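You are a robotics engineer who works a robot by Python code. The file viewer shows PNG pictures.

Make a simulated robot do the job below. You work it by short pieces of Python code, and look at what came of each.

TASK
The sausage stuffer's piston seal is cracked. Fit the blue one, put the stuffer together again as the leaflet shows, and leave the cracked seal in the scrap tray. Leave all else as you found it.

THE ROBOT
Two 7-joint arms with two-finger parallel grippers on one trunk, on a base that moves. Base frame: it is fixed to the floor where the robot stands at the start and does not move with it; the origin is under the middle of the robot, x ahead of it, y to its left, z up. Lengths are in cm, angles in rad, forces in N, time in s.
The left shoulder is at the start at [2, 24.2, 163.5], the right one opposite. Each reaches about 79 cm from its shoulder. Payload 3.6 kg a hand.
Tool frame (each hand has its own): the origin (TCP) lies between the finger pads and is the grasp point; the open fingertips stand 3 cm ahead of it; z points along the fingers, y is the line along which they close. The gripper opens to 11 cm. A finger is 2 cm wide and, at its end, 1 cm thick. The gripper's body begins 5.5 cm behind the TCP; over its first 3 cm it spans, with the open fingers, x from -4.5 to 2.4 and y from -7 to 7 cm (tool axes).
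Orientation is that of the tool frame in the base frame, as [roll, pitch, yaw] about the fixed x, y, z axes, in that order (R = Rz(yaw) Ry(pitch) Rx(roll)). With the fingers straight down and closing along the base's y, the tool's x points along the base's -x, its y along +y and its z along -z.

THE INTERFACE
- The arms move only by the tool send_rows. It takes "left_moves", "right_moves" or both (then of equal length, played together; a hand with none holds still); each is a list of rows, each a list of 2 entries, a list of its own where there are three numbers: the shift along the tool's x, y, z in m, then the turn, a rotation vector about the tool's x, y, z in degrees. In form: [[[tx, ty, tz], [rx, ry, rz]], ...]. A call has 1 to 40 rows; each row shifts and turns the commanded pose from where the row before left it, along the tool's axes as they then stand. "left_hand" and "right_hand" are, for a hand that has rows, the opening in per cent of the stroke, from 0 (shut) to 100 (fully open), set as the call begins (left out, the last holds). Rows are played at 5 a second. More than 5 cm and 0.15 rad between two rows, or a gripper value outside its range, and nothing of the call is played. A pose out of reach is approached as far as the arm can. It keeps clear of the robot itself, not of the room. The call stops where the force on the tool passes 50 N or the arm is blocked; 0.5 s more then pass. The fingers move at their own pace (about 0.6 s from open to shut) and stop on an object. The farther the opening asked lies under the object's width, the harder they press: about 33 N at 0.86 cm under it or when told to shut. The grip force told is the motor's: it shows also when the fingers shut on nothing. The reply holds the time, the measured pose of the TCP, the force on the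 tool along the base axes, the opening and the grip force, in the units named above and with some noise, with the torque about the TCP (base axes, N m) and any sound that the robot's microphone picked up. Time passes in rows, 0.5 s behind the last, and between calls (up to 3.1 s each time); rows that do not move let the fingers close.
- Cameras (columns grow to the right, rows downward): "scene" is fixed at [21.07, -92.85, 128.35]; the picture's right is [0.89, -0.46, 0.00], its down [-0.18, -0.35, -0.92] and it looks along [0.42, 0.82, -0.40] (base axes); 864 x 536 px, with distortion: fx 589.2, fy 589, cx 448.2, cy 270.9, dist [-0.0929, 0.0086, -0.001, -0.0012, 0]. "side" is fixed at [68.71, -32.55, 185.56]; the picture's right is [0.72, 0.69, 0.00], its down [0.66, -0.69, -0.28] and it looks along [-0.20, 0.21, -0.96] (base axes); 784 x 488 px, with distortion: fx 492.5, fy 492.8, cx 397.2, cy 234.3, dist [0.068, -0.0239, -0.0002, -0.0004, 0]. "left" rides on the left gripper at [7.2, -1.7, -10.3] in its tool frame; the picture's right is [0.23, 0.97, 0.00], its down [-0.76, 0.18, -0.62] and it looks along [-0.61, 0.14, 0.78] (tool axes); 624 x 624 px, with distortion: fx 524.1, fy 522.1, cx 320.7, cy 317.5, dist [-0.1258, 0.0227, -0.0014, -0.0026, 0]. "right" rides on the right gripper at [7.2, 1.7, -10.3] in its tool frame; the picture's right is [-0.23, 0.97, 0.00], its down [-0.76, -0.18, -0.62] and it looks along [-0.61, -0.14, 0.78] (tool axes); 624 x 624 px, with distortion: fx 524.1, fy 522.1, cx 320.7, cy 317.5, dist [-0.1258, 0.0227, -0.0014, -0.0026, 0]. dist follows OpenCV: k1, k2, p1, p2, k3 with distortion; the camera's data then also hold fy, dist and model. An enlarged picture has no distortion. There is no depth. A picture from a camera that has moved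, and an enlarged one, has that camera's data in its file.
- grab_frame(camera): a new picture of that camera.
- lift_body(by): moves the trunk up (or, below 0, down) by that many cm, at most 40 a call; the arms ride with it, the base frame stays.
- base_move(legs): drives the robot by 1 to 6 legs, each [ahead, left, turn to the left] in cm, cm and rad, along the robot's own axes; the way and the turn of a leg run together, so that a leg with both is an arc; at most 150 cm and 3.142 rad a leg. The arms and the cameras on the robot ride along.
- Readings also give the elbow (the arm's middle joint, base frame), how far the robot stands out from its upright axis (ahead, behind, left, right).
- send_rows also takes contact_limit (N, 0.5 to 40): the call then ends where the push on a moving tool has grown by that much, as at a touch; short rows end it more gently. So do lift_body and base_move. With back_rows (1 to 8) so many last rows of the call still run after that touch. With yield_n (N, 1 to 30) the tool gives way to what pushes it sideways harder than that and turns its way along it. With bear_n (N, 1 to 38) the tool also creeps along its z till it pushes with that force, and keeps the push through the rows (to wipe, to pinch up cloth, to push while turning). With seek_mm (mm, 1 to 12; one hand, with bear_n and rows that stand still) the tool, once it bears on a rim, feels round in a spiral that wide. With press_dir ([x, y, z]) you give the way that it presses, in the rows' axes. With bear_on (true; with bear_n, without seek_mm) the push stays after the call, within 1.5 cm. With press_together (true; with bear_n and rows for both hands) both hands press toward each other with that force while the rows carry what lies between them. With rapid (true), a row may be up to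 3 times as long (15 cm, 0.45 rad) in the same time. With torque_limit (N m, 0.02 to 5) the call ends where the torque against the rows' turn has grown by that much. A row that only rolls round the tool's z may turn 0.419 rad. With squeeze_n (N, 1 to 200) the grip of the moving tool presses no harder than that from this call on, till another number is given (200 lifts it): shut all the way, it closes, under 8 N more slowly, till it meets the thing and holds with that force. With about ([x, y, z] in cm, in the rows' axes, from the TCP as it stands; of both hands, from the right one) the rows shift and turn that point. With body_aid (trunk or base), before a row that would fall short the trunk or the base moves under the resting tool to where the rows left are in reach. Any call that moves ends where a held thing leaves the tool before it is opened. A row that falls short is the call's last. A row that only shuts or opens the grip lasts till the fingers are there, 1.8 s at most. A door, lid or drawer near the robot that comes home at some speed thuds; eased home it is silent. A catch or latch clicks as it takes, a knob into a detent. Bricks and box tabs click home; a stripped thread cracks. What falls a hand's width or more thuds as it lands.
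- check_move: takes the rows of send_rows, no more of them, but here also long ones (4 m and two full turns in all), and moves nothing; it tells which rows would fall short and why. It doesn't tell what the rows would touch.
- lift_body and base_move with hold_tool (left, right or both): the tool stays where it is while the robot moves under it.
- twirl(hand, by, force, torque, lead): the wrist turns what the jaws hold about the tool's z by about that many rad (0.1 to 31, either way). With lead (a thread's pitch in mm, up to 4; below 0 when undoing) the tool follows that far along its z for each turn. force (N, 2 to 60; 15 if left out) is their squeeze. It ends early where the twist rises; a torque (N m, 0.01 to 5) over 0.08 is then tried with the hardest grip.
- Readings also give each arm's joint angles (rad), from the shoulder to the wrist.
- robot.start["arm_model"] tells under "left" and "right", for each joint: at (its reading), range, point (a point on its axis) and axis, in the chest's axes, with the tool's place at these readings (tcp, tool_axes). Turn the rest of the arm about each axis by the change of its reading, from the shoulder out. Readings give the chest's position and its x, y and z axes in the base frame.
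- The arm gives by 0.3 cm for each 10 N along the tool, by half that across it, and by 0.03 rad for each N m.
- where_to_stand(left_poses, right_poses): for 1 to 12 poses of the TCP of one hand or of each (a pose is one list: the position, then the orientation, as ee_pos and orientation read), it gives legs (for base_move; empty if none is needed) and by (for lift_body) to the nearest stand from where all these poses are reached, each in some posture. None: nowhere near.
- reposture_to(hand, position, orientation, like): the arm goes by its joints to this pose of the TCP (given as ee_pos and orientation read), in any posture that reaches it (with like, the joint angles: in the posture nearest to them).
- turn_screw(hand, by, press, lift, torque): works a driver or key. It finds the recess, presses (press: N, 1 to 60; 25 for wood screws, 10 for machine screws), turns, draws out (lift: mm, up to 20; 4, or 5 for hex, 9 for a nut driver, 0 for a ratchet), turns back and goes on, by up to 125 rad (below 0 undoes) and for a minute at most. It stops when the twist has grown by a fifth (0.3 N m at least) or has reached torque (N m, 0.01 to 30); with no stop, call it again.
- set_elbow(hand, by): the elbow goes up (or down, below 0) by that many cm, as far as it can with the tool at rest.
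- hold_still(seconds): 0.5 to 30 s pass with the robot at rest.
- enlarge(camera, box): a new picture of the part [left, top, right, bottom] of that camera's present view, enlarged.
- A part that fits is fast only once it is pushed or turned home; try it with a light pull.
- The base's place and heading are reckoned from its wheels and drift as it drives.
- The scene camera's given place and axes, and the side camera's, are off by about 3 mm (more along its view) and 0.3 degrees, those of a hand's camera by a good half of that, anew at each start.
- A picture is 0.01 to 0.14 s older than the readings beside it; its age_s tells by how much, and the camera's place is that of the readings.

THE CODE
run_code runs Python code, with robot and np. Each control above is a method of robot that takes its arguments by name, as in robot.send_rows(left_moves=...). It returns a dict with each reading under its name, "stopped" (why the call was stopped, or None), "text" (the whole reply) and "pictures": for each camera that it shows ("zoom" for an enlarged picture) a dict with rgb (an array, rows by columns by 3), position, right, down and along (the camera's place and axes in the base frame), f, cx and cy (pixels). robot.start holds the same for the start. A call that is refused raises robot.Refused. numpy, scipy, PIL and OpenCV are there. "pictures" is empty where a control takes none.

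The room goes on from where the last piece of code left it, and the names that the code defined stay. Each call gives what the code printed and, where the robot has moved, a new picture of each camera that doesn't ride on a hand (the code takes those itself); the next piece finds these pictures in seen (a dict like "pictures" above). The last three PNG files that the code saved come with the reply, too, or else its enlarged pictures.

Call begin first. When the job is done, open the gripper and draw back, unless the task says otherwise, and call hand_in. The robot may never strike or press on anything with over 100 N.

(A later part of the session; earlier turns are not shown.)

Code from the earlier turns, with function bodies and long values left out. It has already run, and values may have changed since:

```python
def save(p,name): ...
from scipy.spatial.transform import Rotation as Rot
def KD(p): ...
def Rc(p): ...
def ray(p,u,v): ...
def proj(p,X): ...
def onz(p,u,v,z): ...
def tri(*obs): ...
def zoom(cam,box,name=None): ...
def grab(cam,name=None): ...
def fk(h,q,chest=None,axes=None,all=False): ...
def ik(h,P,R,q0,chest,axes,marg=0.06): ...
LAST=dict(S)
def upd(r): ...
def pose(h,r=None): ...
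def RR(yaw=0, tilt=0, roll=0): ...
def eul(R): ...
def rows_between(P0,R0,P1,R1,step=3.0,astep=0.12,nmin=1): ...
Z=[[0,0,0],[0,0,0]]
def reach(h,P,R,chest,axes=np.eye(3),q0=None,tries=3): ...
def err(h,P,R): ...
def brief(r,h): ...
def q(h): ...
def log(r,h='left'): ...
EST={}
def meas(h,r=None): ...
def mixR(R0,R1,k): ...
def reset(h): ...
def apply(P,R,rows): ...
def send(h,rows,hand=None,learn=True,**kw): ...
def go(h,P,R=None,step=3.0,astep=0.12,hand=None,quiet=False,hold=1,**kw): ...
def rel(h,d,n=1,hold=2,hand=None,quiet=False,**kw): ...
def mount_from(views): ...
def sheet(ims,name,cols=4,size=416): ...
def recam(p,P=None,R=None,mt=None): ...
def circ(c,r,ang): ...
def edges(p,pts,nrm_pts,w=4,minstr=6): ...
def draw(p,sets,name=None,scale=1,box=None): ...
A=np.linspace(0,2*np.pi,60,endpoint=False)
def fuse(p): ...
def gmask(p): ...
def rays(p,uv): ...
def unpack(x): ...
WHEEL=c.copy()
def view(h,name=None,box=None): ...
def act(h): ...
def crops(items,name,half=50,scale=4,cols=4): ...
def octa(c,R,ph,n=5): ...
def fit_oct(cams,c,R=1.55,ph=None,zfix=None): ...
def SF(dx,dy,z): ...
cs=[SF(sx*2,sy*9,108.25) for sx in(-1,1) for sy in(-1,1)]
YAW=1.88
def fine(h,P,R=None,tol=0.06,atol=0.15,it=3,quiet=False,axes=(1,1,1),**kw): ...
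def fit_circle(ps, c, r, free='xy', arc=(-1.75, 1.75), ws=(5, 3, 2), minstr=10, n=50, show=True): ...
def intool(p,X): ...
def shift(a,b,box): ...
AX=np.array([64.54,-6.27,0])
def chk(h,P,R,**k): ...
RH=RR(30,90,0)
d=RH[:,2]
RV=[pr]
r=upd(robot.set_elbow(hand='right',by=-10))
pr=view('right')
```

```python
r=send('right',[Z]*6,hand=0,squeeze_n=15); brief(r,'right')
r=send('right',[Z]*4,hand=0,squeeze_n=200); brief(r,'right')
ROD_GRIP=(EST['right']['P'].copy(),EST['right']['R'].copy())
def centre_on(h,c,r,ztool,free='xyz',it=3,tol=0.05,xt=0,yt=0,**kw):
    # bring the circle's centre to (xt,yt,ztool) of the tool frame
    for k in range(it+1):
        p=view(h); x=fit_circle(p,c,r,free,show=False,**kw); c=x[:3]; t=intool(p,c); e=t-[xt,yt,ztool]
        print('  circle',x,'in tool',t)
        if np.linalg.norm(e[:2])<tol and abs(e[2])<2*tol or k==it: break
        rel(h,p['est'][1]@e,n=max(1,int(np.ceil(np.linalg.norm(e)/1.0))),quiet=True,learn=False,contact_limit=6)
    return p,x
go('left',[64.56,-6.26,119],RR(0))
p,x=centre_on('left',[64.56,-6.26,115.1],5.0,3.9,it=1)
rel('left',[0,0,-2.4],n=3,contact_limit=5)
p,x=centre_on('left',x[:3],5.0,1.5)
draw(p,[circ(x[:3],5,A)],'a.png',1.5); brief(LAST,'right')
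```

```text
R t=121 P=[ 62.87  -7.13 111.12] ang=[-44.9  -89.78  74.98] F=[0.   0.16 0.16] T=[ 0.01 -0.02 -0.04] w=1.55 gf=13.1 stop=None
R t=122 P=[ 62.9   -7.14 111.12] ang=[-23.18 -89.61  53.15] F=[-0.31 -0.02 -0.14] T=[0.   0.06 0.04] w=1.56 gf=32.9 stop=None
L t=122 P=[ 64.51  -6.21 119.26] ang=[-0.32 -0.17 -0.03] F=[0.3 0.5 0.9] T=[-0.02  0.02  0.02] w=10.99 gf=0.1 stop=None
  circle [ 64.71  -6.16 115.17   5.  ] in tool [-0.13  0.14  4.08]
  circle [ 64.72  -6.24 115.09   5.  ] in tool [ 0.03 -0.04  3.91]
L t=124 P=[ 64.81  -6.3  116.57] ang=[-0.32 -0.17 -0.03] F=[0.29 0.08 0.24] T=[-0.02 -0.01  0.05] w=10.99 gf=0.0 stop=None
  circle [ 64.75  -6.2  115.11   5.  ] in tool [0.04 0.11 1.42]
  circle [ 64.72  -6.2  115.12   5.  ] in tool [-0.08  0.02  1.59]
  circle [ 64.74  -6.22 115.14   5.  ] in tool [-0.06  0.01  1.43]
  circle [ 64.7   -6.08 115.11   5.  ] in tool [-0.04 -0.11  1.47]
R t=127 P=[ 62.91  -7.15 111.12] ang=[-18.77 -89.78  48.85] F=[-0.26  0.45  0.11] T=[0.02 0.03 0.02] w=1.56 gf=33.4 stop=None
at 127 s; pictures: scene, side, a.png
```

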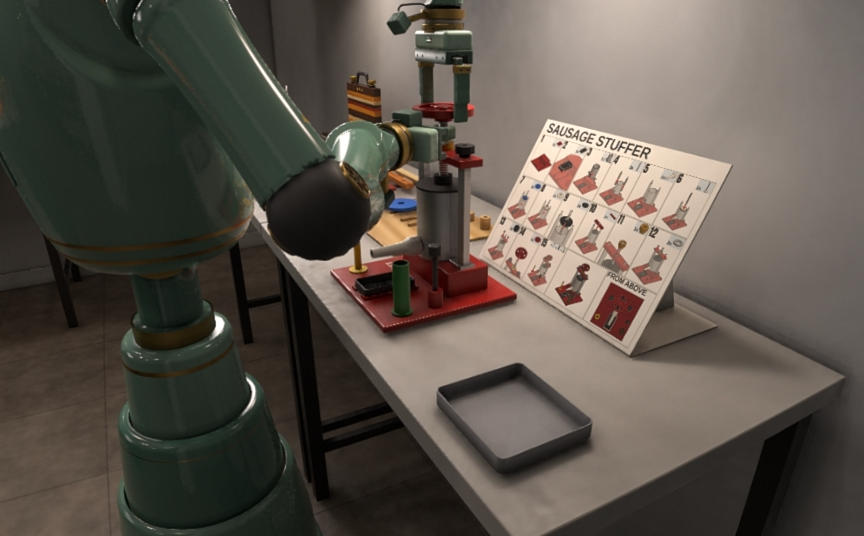

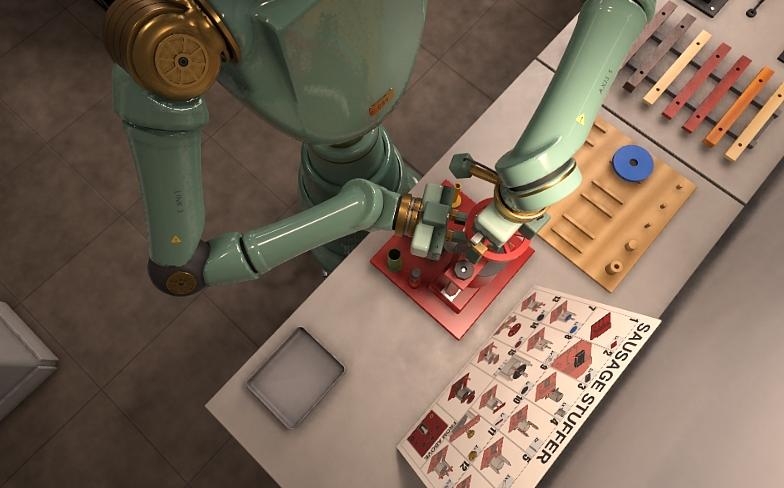

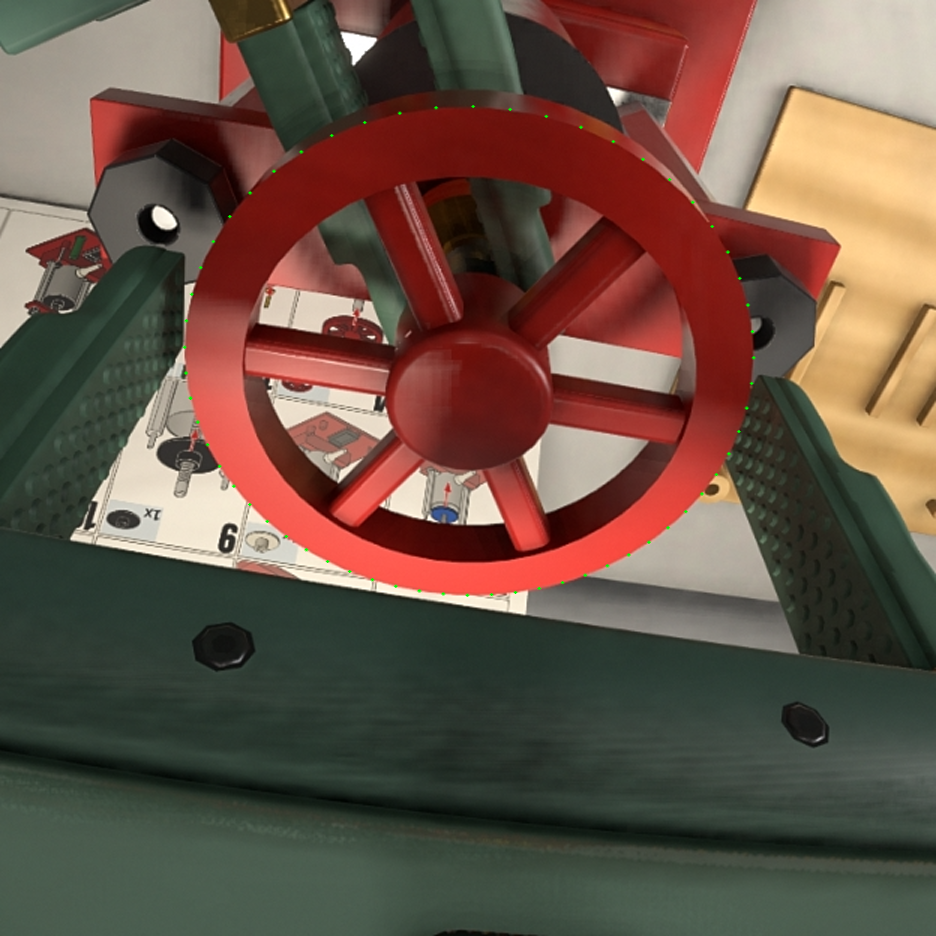

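```python
rel('left',[0.03,-0.09,0],learn=False)
r=send('left',[Z]*6,hand=0,squeeze_n=15); brief(r,'left')
r=send('left',[Z]*4,hand=0,squeeze_n=200); brief(r,'left'); brief(r,'right')
pW=view('left'); x=fit_circle(pW,x[:3],5.0,'xyz'); print(intool(pW,x[:3]),pW['est'][0])
WGRIP=pW['est']
pr0=view('right')
for i in range(5):
    r=rel('left',[0,0,0.25],n=3,hold=3,contact_limit=10,learn=False); brief(r,'right')
    F=r.get('left_mean force',r['left_contact_force'])
    if abs(F[2])>16 or (i>1 and abs(F[2])<4): break
pr=view('right','a.png'); zoom('scene',[385,85,495,195],'b.png')
```

```text
L t=128 P=[ 64.6   -5.93 116.51] ang=[-0.32 -0.17 -0.03] F=[0.17 0.04 0.11] T=[0.03 0.   0.04] w=10.99 gf=0.0 stop=None
L t=130 P=[ 64.69  -6.1  116.59] ang=[-0.32 -0.06 -0.03] F=[ 1.   -1.28  0.21] T=[-0.02 -0.03  0.  ] w=9.95 gf=12.9 stop=None
L t=130 P=[ 64.69  -6.1  116.59] ang=[-0.32 -0.06 -0.03] F=[ 1.79 -1.88 -0.13] T=[ 0.   -0.05 -0.01] w=9.92 gf=31.9 stop=None
R t=130 P=[ 62.9   -7.12 111.13] ang=[-32.35 -89.67  62.6 ] F=[-1.86  1.66 -0.06] T=[-0.06  0.03  0.05] w=1.56 gf=33.8 stop=None
circle [ 64.69  -6.18 115.12   5.  ] inl 45 / 48
[ 0.05 -0.02  1.47] [ 64.74  -6.15 116.59]
L t=132 P=[ 64.77  -6.24 116.65] ang=[-0.32  0.11 -0.21] F=[-1.63 -0.27 -4.95] T=[-0.07  0.11 -0.13] w=9.92 gf=32.2 stop=None
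R t=132 P=[ 63.    -7.18 111.21] ang=[ -9.26 -89.73  39.51] F=[ 0.42 -0.43 -0.11] T=[ 0.11 -0.03  0.13] w=1.56 gf=32.7 stop=None
L t=133 P=[ 64.98  -6.07 117.07] ang=[-0.38  0.17 -0.21] F=[-2.04 -0.44 -2.33] T=[-0.01  0.05  0.  ] w=9.92 gf=31.7 stop=None
    heard: pop
R t=133 P=[ 62.98  -7.15 111.18] ang=[-11.21 -89.61  41.17] F=[ 1.26 -0.03  0.19] T=[-0.07  0.12 -0.03] w=1.56 gf=33.0 stop=None
    heard: pop
L t=135 P=[ 64.96  -6.21 117.28] ang=[-0.26  0.11 -0.15] F=[-2.56 -0.24 -2.79] T=[ 0.03  0.06 -0.01] w=9.92 gf=31.6 stop=None
R t=135 P=[ 62.99  -7.16 111.18] ang=[ -2.9  -89.67  32.92] F=[ 1.62 -0.41  0.19] T=[ 0.02  0.15 -0.02] w=1.56 gf=32.7 stop=None
at 135 s; pictures: scene, side, a.png, b.png
```

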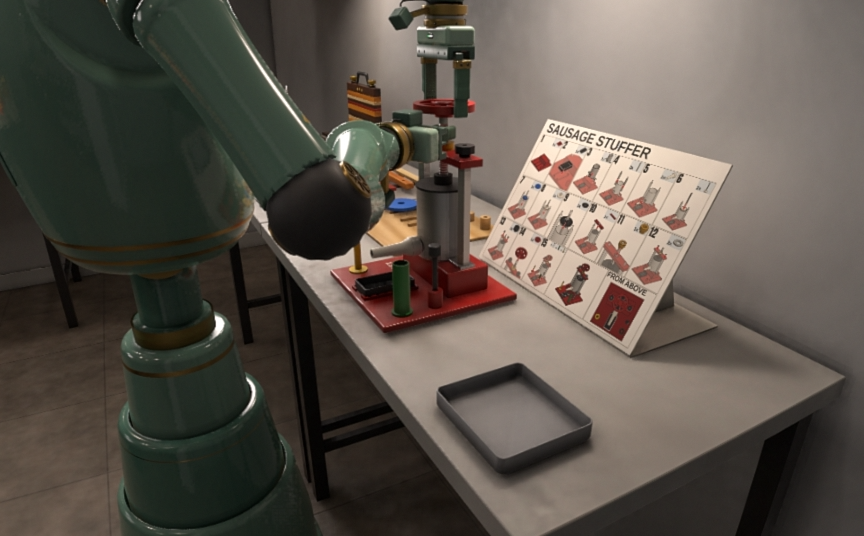

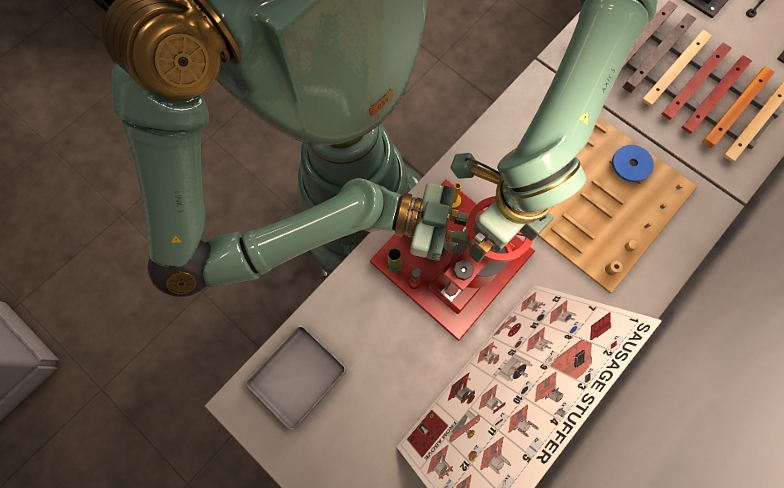

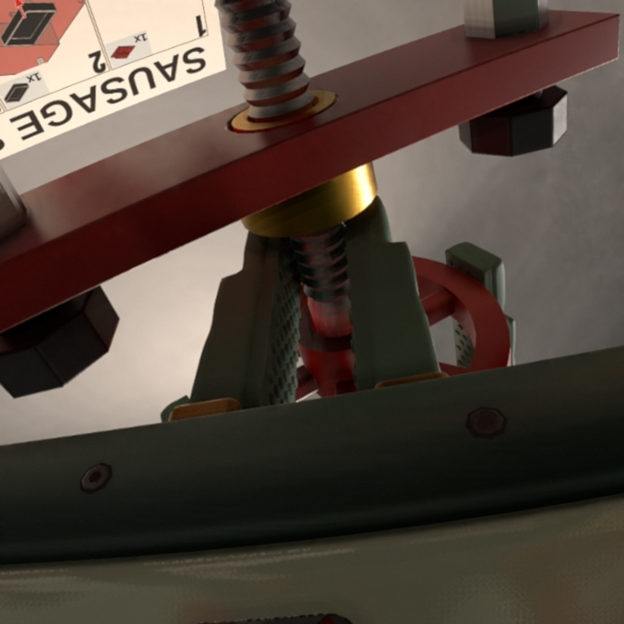

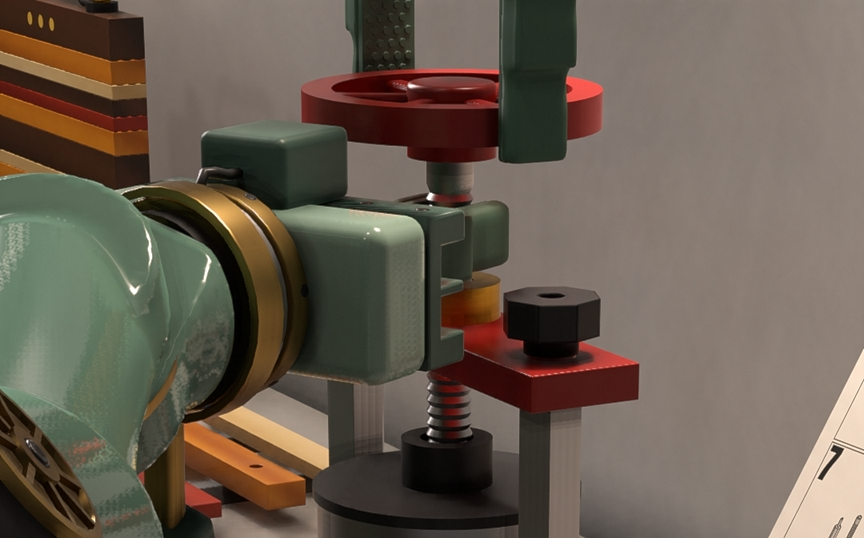

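```python
def Fm(h): return np.array(LAST.get(h+'_mean force',LAST[h+'_contact_force']))
def upd(r):
    for k in [k for k in LAST if k.endswith('mean force')]: del LAST[k]
    LAST.update({k:v for k,v in r.items() if k not in('pictures',)}); return r
for i in range(5):
    F=Fm('left'); c_=np.clip(F[:2]*0.03,-0.1,0.1)*(np.abs(F[:2])>0.7)
    r=rel('left',[c_[0],c_[1],0.55],n=3,hold=3,contact_limit=8,learn=False)
    if r['stopped']: break
pr=view('right','a.png'); zoom('scene',[385,75,495,175],'b.png'); p=view('left','c.png')
x=fit_circle(p,p['est'][0]+p['est'][1]@[0,0,1.47],5.0,'xyz'); print(intool(p,x[:3]),p['est'][0])
```

```text
L t=136 P=[ 64.67  -6.03 117.95] ang=[-0.26  0.   -0.15] F=[-0.07  0.08 -1.32] T=[ 0.03  0.04 -0.04] w=9.92 gf=32.0 stop=None
L t=137 P=[ 64.84  -6.08 118.48] ang=[-0.26  0.   -0.15] F=[ 0.08  0.13 -1.62] T=[-0.05 -0.02 -0.01] w=9.92 gf=32.2 stop=None
L t=139 P=[ 64.92  -6.15 118.98] ang=[-0.26  0.   -0.15] F=[ 0.01  0.17 -1.43] T=[-0.01 -0.01  0.  ] w=9.92 gf=32.0 stop=None
L t=140 P=[ 64.97  -6.21 119.5 ] ang=[-0.26  0.   -0.15] F=[-0.1   0.26 -1.38] T=[ 0.03  0.02 -0.04] w=9.92 gf=32.1 stop=None
L t=142 P=[ 64.71  -6.11 120.07] ang=[-0.26  0.   -0.15] F=[-0.22  0.34 -1.2 ] T=[ 0.01 -0.01  0.  ] w=9.92 gf=32.3 stop=None
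circle [ 64.7   -6.14 118.6    5.  ] inl 46 / 47
[ 0.05 -0.02  1.47] [ 64.75  -6.11 120.07]
at 142 s; pictures: scene, side, a.png, b.png, c.png
```

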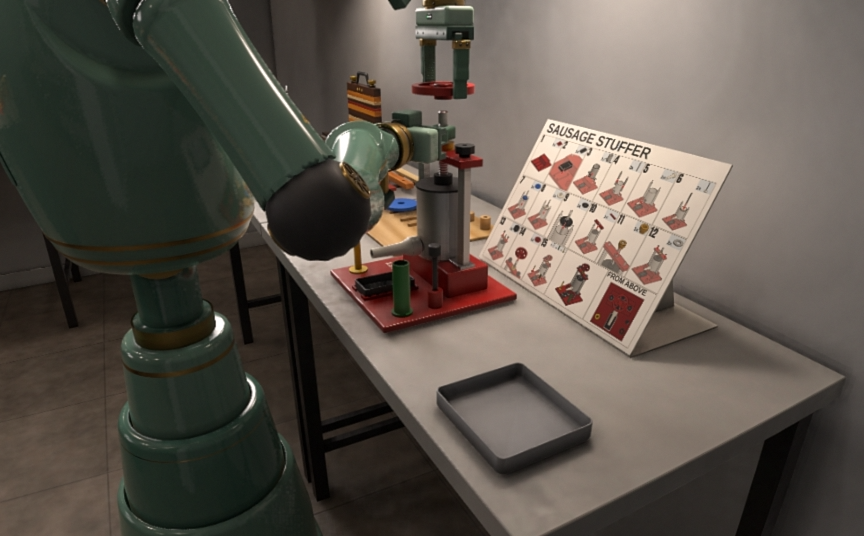

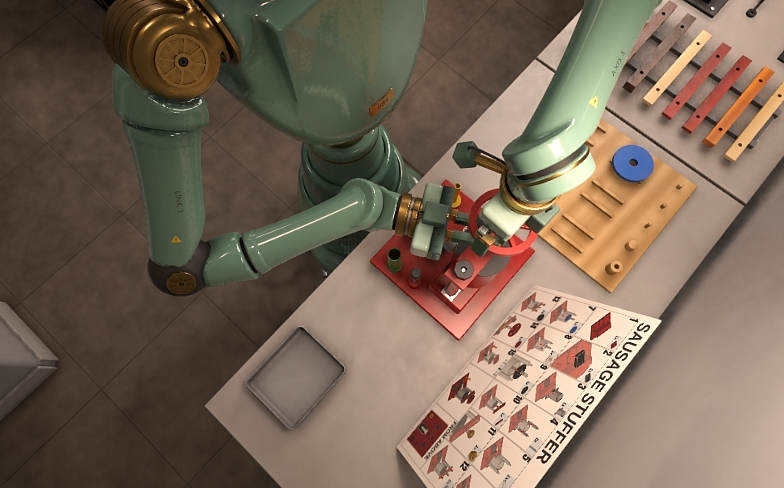

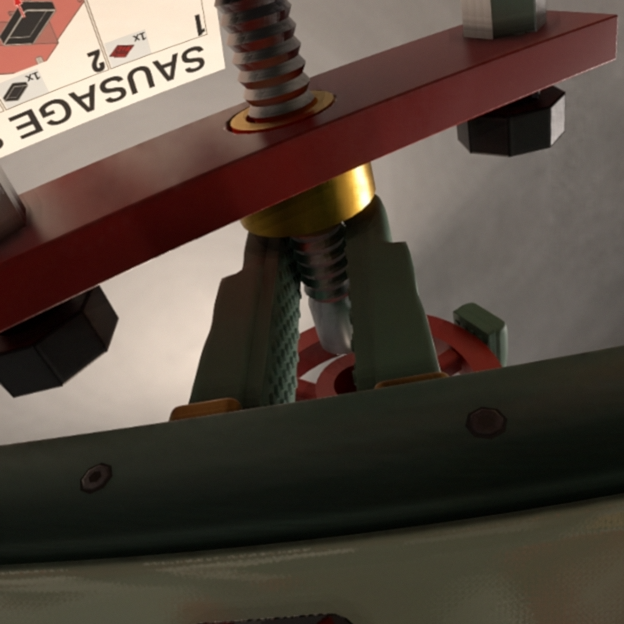

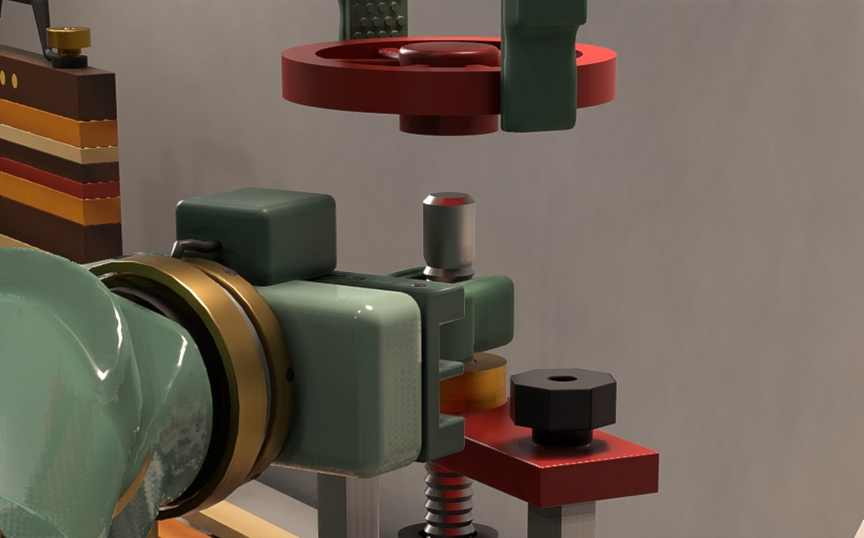

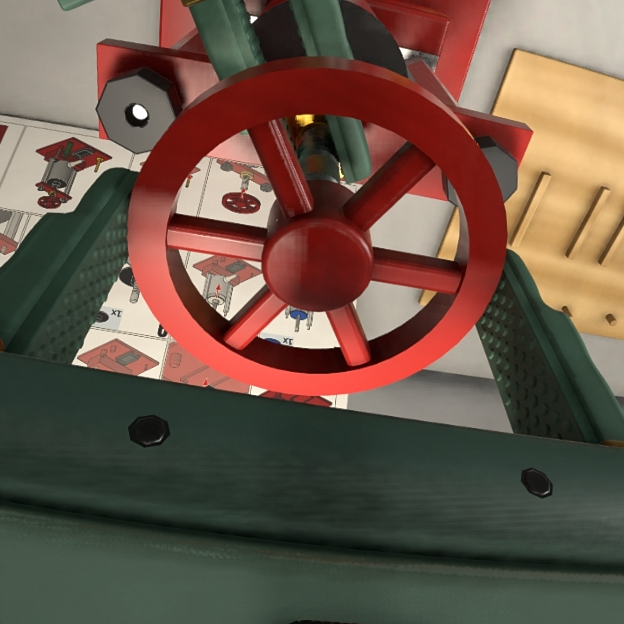

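```python
r=send('right',[Z]*4,hand=30); brief(r,'right')
rel('right',-8*d,n=4)
go('left',[62,14,121],RR(0),step=2.5)
go('left',[50,33,106],RR(0),step=2.5); q('left')
go('left',[50,33,90.5],RR(0),step=2.5); q('left')
p=view('left','a.png'); zoom('scene',[260,170,420,270],'b.png')
```

```text
R t=143 P=[ 62.84  -7.15 111.25] ang=[-26.22 -89.78  56.18] F=[-0.01  0.12 -0.79] T=[ 0.02 -0.02  0.01] w=3.33 gf=0.0 stop=None
R t=144 P=[ 55.92 -11.21 110.93] ang=[-20.95 -89.78  50.74] F=[-0.04 -0.37  0.02] T=[-0.01  0.   -0.03] w=3.33 gf=0.1 stop=None
L t=147 P=[ 61.87  13.91 120.84] ang=[-0.26  0.   -0.15] F=[-1.  -0.7 -1.3] T=[ 0.03  0.   -0.01] w=9.92 gf=31.7 stop=None
L t=150 P=[ 49.85  32.85 105.72] ang=[-0.26  0.   -0.15] F=[-0.8  0.  -1.5] T=[ 0.04 -0.02  0.01] w=9.92 gf=31.9 stop=None
left [ 1.66  1.35 -2.04  2.29  1.73 -1.48  1.41] elbow [32.37, 54.17, 134.9] chest [20.87, -0.15, 135.52] ["left joints allow a turn about the tool's z of: [4.363, -1.571]"]
L t=152 P=[50.12 32.81 90.31] ang=[ 0.15 -0.29 -0.03] F=[-1.  -0.3 -1.1] T=[-0.01  0.02 -0.02] w=9.92 gf=32.0 stop=None
left [ 1.3   1.1  -2.14  1.95  1.29 -1.03  1.38] elbow [38.15, 50.79, 128.77] chest [20.88, -0.02, 135.34] ["left joints allow a turn about the tool's z of: [4.363, -1.571]"]
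at 152 s; pictures: scene, side, a.png, b.png
```

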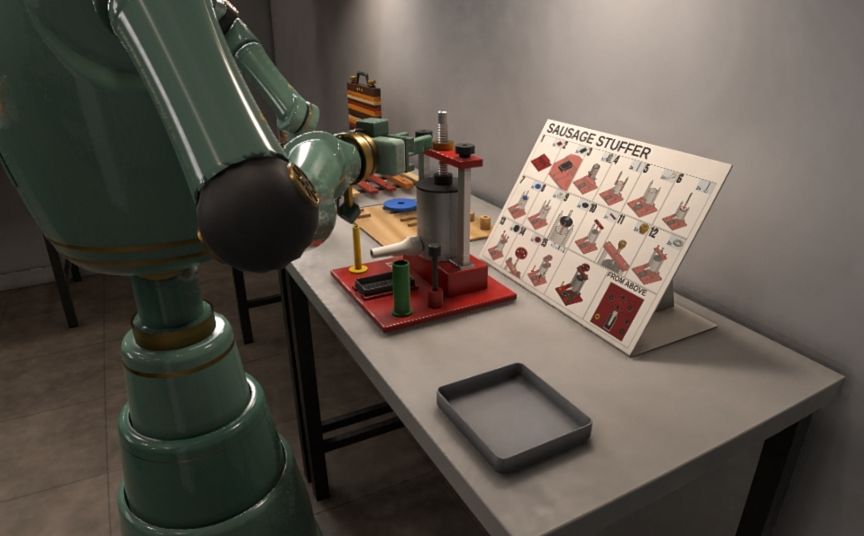

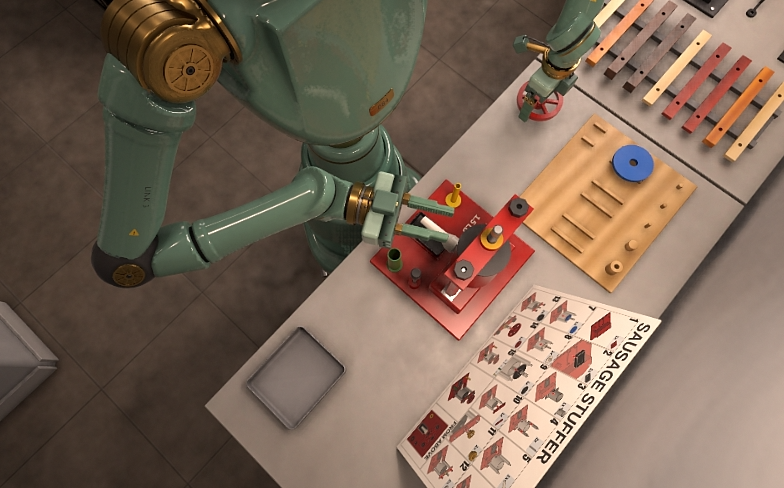

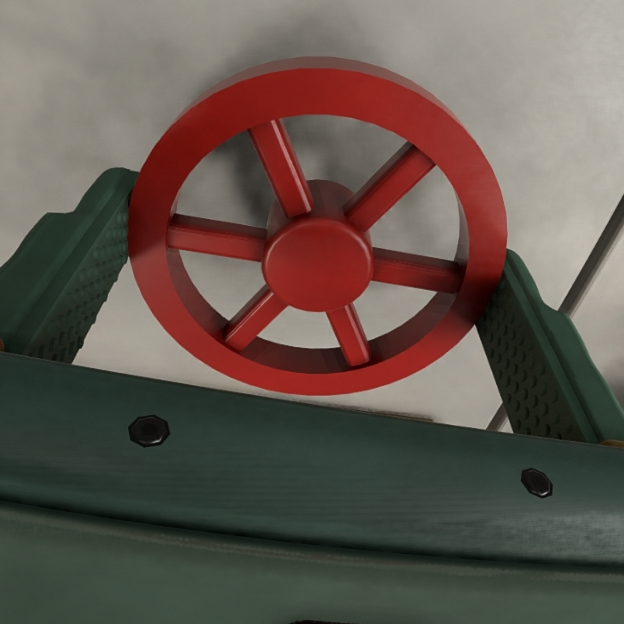

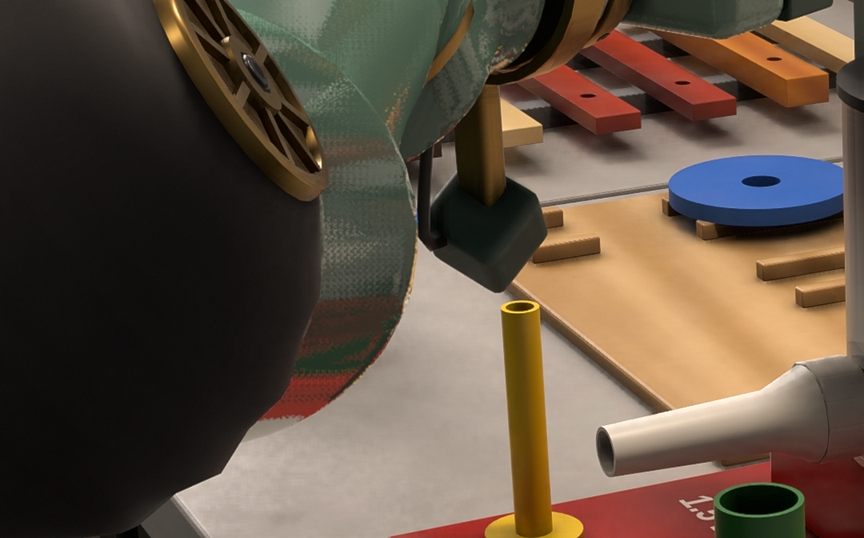

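```python
def touch(h,dz,lim=2.5,step=0.12,d=(0,0,-1),quiet=False):
    d=np.array(d,float); n=int(np.ceil(dz/step)); r=None
    while n>0:
        m=min(n,36); r=rel(h,d*step*m,n=m,hold=3,contact_limit=lim,learn=False,quiet=True); n-=m
        if r['stopped']: break
    r2=upd(robot.hold_still(seconds=0.6))
    if not quiet: print('touch' if r['stopped'] else 'NO TOUCH',end=' '); brief(r2,h)
    return bool(r['stopped'])
rel('left',[0,0,-1.3],n=3,contact_limit=3)
touch('left',1.8)
p=view('left'); print(p['est'][0]); WHEEL_PUT=p['est']
x=fit_circle(p,p['est'][0]+p['est'][1]@[0,0,1.47],5.0,'xyz'); print(intool(p,x[:3]))
```

```text
L t=153 P=[50.08 32.87 89.21] ang=[ 0.15 -0.29 -0.03] F=[-0.13 -0.34 -1.43] T=[ 0.01 -0.04  0.01] w=9.92 gf=31.8 stop=None
L t=157 P=[50.02 32.87 87.59] ang=[ 0.15 -0.29 -0.03] F=[-0.8 -0.5 -1.8] T=[-0.01  0.03 -0.01] w=9.92 gf=31.6 stop=stopped in row 16 (left hand): the force on the tool changed by as much as was asked; the commanded pose now lies on the row's line, as far along as the tool got
    stopped in row 16 (left hand): the force on the tool changed by as much as was asked; the commanded pose now lies on the row's line, as far along as the tool got
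touch L t=158 P=[49.87 32.97 87.6 ] ang=[ 0.15 -0.29 -0.03] F=[-0.17 -0.08 -1.49] T=[-0.02  0.02 -0.02] w=9.92 gf=31.5 stop=None
[49.89 32.96 87.57]
circle [49.84 32.97 86.11  5.  ] inl 45 / 45
[0.05 0.01 1.46]
at 158 s; pictures: scene, side
```

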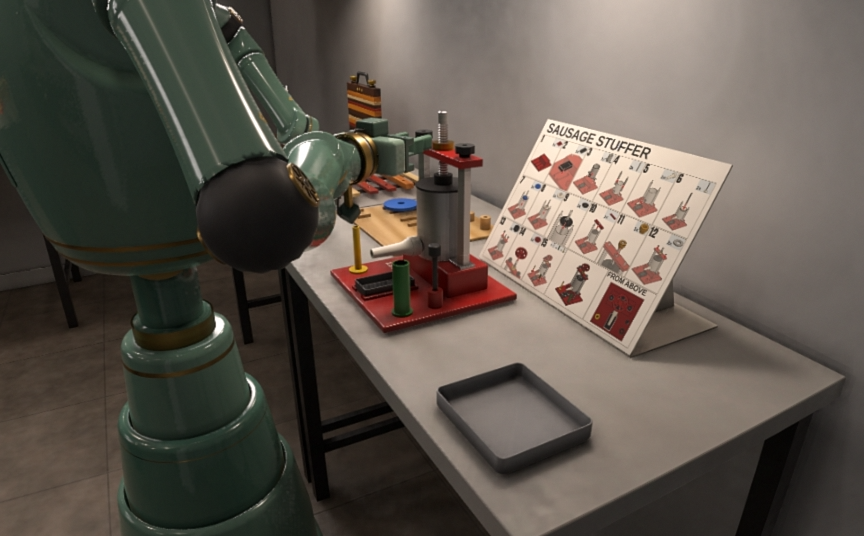

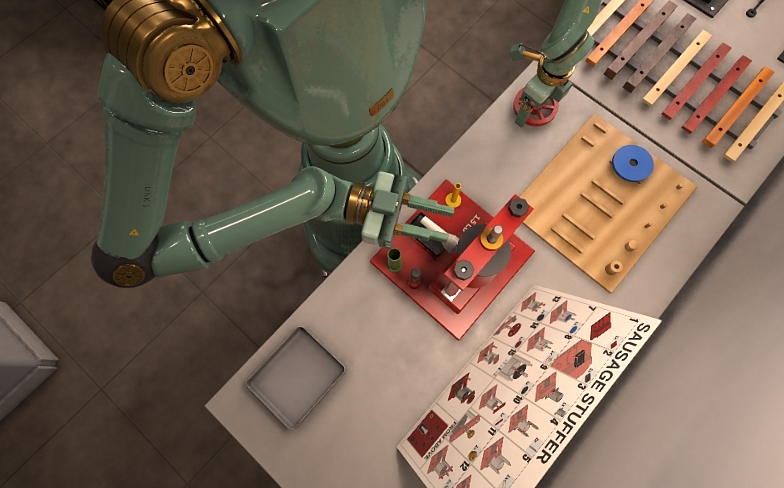

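```python
def brief(r,h):
    P,R=pose(h,r)
    zt=R[:,2]; 
    rv=Rot.from_matrix(R@RR().T).as_euler('xyz',degrees=True) if zt[2]<-0.3 else np.degrees([np.arcsin(R[2,1]),np.arcsin(zt[2]),np.arctan2(zt[1],zt[0])])
    F=r.get(h+'_mean force',r[h+'_contact_force'])
    print(f"{h[0].upper()} t={r['t']:.0f} P={P} ang={rv} F={np.array(F)} T={np.array(r[h+'_wrist_torque'])} w={r[h+'_gripper_width']} gf={r[h+'_finger_force']}"+(' STOP '+r['stopped'][:75] if r['stopped'] else ''))
    known=('t:','left_','right_','trunk travel','robot x','stands out','chest ','left joints allow','right joints allow','stopped in')
    ex=[l for l in r['text'].split('\n') if l.strip() and not l.startswith(known)]
    if ex: print('   ',' | '.join(ex))
rel('left',[0,0,-0.08],hold=3,learn=False)
r=send('left',[Z]*4,hand=100); brief(r,'left')
p=view('left'); x=fit_circle(p,x[:3],5.0,'xyz'); WHEEL_AT=x[:3].copy()
rel('left',[0,0,4],n=4)
p=view('left','a.png'); x=fit_circle(p,x[:3],5.0,'xyz')
rel('left',[0,0,12],n=4)
go('right',[53,-34,111.3],RH); go('right',[42,-46,110],RR(10,35)); go('right',[25,-55,108],RR(0)); q('right')
```

```text
L t=158 P=[49.88 32.99 87.57] ang=[ 0.15 -0.29 -0.03] F=[-0.43  0.29  0.29] T=[-0.04  0.05 -0.02] w=9.92 gf=31.7
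L t=160 P=[49.99 32.99 87.51] ang=[ 0.15 -0.29 -0.03] F=[0.16 0.16 0.18] T=[-0.03 -0.03 -0.04] w=11.01 gf=0.1
circle [49.92 32.98 86.09  5.  ] inl 50 / 50
L t=161 P=[49.88 32.98 91.36] ang=[ 0.15 -0.29 -0.03] F=[0.02 0.32 0.22] T=[0.   0.01 0.02] w=11.01 gf=0.0
circle [49.9  32.94 86.05  5.  ] inl 50 / 50
L t=162 P=[ 50.01  32.84 103.41] ang=[ 0.03 -0.29 -0.03] F=[-0.6   0.6   1.16] T=[-0.01  0.    0.01] w=11.01 gf=0.1
R t=164 P=[ 53.23 -33.82 111.37] ang=[-0.09 -0.26 30.25] F=[0.  0.  0.2] T=[ 0.01 -0.03  0.  ] w=3.33 gf=0.0
R t=167 P=[ 41.8  -45.97 109.84] ang=[ -0.26 -35.01   9.89] F=[0.1 0.2 0. ] T=[0.02 0.02 0.05] w=3.33 gf=0.0
R t=169 P=[ 25.24 -54.74 107.79] ang=[ 0.09  0.23 -0.09] F=[-0.3  0.6 -0.2] T=[ 0.01 -0.01  0.05] w=3.33 gf=0.1
right [-0.55  2.42 -1.32  2.23  1.22  0.48  0.33] elbow [35.43, -46.79, 152.58] chest [20.87, -0.04, 135.34] ["right joints allow a turn about the tool's z of: [2.793, -5.76]"]
at 169 s; pictures: scene, side, a.png
```

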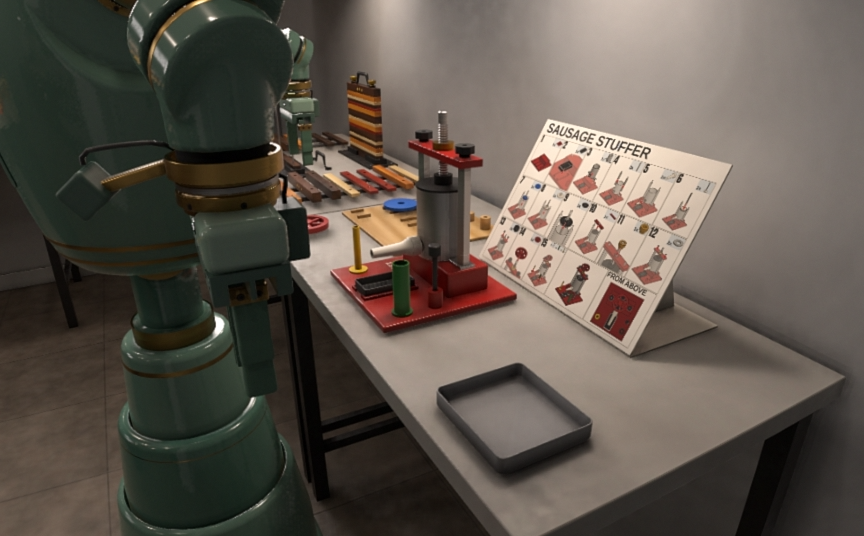

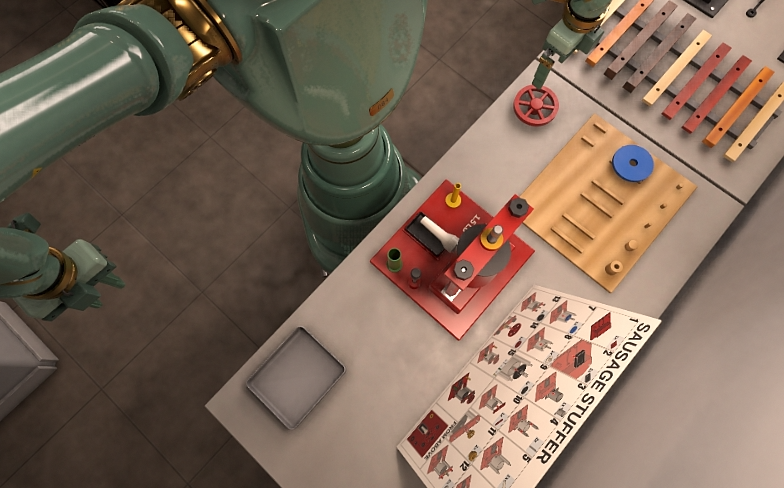

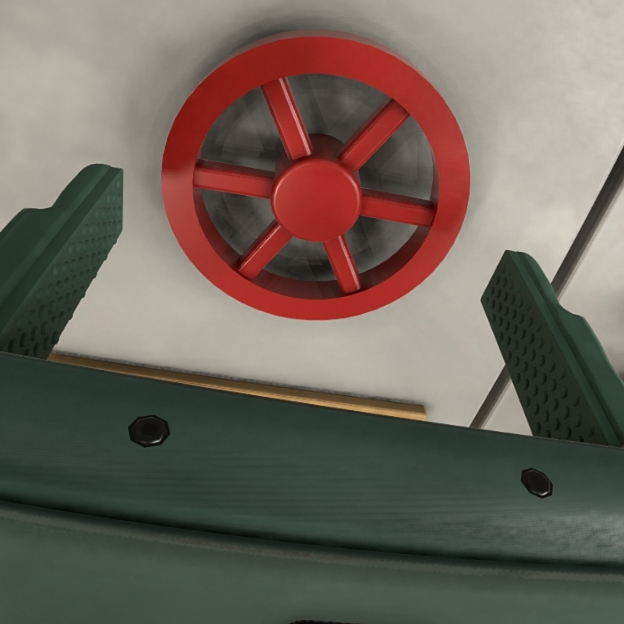

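```python
KL=SF(0,7,110.25);KR=SF(0,-7,110.25); print(KL,KR)
RK=RR(YAW-22.5)
go('left',[56,20,119],RR(-10),hand=42)
go('left',[KL[0],KL[1],119],RK); V1=view('left')
go('left',[KL[0],KL[1],114.3],RK,step=1.5); q('left')
p=view('left'); b=fit_oct([p],KL,1.6,np.radians(YAW),zfix=(110.25,1.6)); print(b,intool(p,b[1][:3]))
draw(p,[octa(b[1][:3],1.6,b[1][4])[0]],'a.png',1.5)
zoom('scene',[395,85,495,175],'b.png')
```

```text
[ 64.29   0.71 110.25] [ 64.75 -13.28 110.25]
L t=171 P=[ 55.94  19.9  119.32] ang=[-0.09  0.17 -9.95] F=[-0.1  0.  -0.2] T=[ 0.    0.03 -0.01] w=4.56 gf=0.1
L t=173 P=[ 64.52   0.72 118.95] ang=[ -0.21   0.23 -20.32] F=[-0.5 -0.4 -0.1] T=[-0.01 -0.02 -0.01] w=4.56 gf=0.1
L t=174 P=[ 64.45   0.88 114.09] ang=[ -0.15   0.11 -20.32] F=[-0.1  0.9  0.3] T=[-0.01  0.02 -0.01] w=4.56 gf=0.1
left [ 1.74  0.2  -1.81  1.52  2.21 -1.64  1.43] elbow [53.84, 27.41, 138.63] chest [20.89, -0.05, 135.29] ["left joints allow a turn about the tool's z of: [5.061, -2.094]"]
(np.int64(27), array([ 64.35,   0.73, 110.25,   1.6 ,   0.04]), 27) [ 0.01 -0.2   3.94]
at 174 s; pictures: scene, side, a.png, b.png
```

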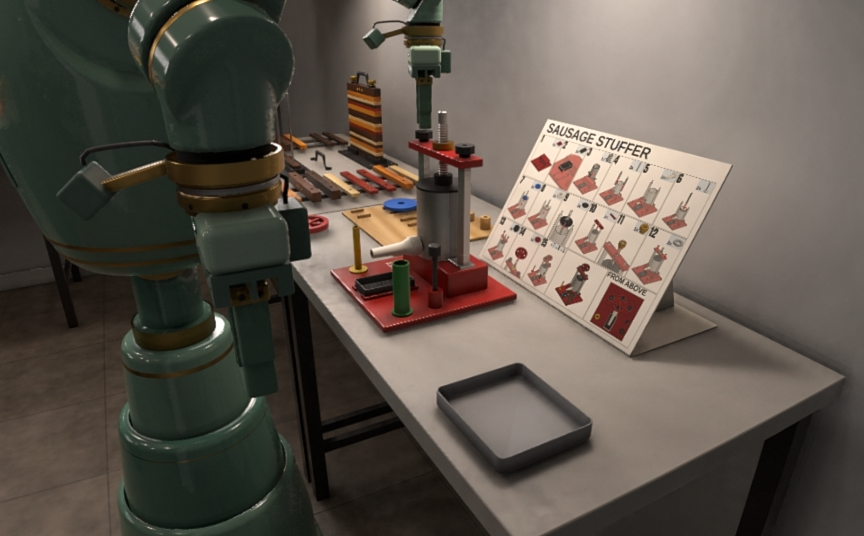

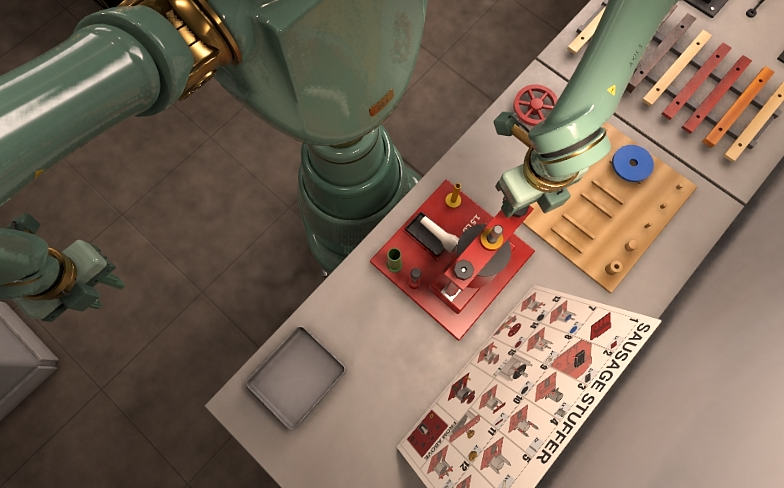

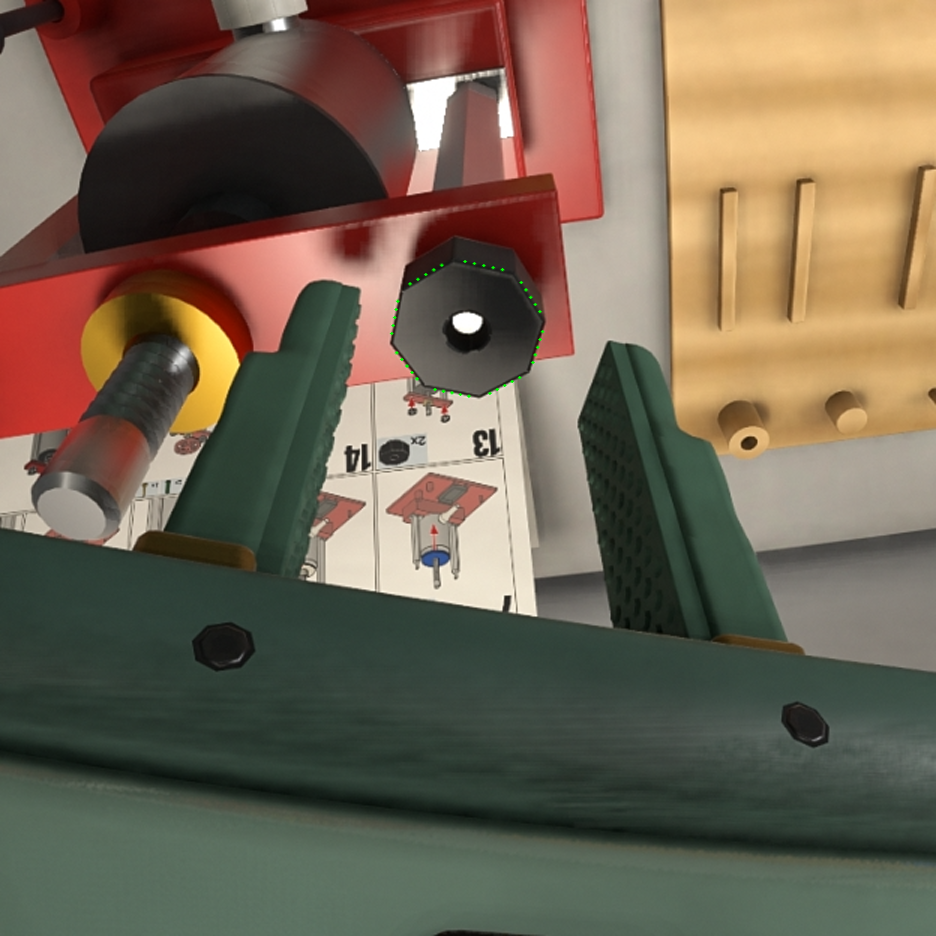

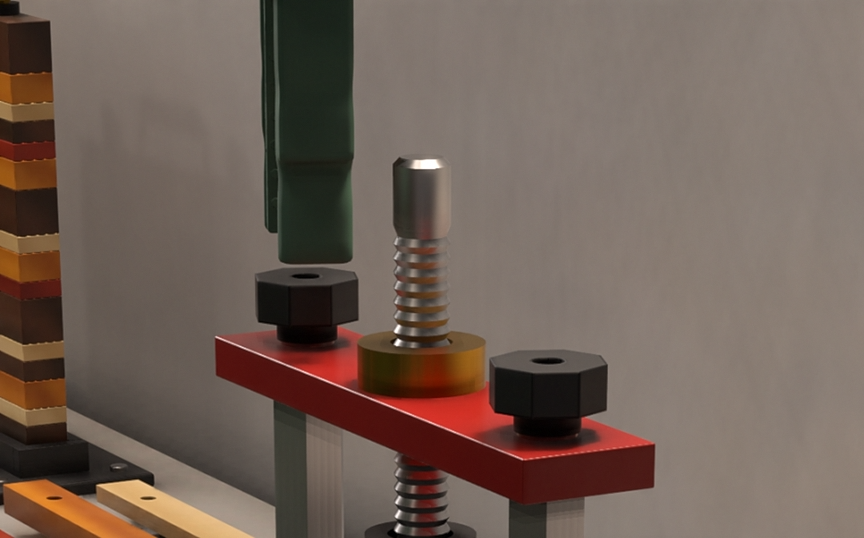

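```python
def knob_in_tool(c,ph,h='left',zfix=True,name=None):
    p=view(h); b=fit_oct([p],c,1.6,ph,zfix=(c[2],1.6)); x=b[1]; t=intool(p,x[:3])
    print('  knob',x[:3],round(np.degrees(x[4]),1),'inl',b[0],b[2],'tool',t,'tcp',p['est'][0])
    if name: draw(p,[octa(x[:3],1.6,x[4])[0]],name,1.5)
    return p,x,t
def knob_centre(c,ph,zt,it=2,tol=0.06):
    for k in range(it+1):
        p,x,t=knob_in_tool(c,ph); e=t-[0,0,zt]
        if (np.linalg.norm(e[:2])<tol and abs(e[2])<0.12) or k==it: break
        rel('left',p['est'][1]@e,n=max(1,int(np.ceil(np.linalg.norm(e)/0.6))),quiet=True,learn=False,contact_limit=5)
    return p,x,t
p,x,t=knob_centre(KL,np.radians(YAW),1.9,it=3)
r=send('left',[Z]*6,hand=0,squeeze_n=12); brief(r,'left')
r=send('left',[Z]*4,hand=0,squeeze_n=200); brief(r,'left')
pKL,x,t=knob_in_tool(KL,np.radians(YAW),name='a.png')
z0=zoom('scene',[400,110,470,160],'b.png')
for i in range(3):
    r=rel('left',[0,0,0.18],n=3,hold=3,contact_limit=8,learn=False)
    if abs(Fm('left')[2])>10 or 'pop' in r['text']: break
z1=zoom('scene',[400,110,470,160],'c.png')
```

```text
knob [ 64.35   0.73 110.25] 2.2 inl 27 27 tool [ 0.01 -0.2   3.94] tcp [ 64.45   0.92 114.19]
  knob [ 64.27   0.73 110.25] 1.9 inl 22 22 tool [0.18 0.01 1.92] tcp [ 64.44   0.66 112.17]
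  knob [ 64.34   0.7  110.25] 2.0 inl 22 22 tool [-0.14  0.03  1.95] tcp [ 64.2    0.72 112.2 ]
  knob [ 64.33   0.72 110.25] 2.0 inl 22 22 tool [-0.09  0.03  1.9 ] tcp [ 64.24   0.72 112.15]
L t=181 P=[ 64.28   0.76 112.21] ang=[ -0.21   0.23 -20.32] F=[-0.45  0.55  0.78] T=[-0.01 -0.01  0.02] w=2.95 gf=9.8
L t=182 P=[ 64.28   0.76 112.21] ang=[ -0.21   0.23 -20.32] F=[-1.36  0.66  0.9 ] T=[ 0.01  0.   -0.05] w=2.9 gf=31.6
  knob [ 64.32   0.72 110.25] 2.0 inl 20 20 tool [-0.04 -0.02  1.93] tcp [ 64.3    0.76 112.18]
L t=183 P=[ 64.28   0.76 112.22] ang=[ -0.21   0.34 -20.32] F=[-1.79  0.56 -4.86] T=[ 0.   -0.02 -0.03] w=2.9 gf=31.3
L t=185 P=[ 64.29   0.76 112.22] ang=[ -0.21   0.34 -20.32] F=[ -2.97   0.04 -12.95] T=[-0.02 -0.05  0.04] w=2.9 gf=31.5
at 185 s; pictures: scene, side, a.png, b.png, c.png
```

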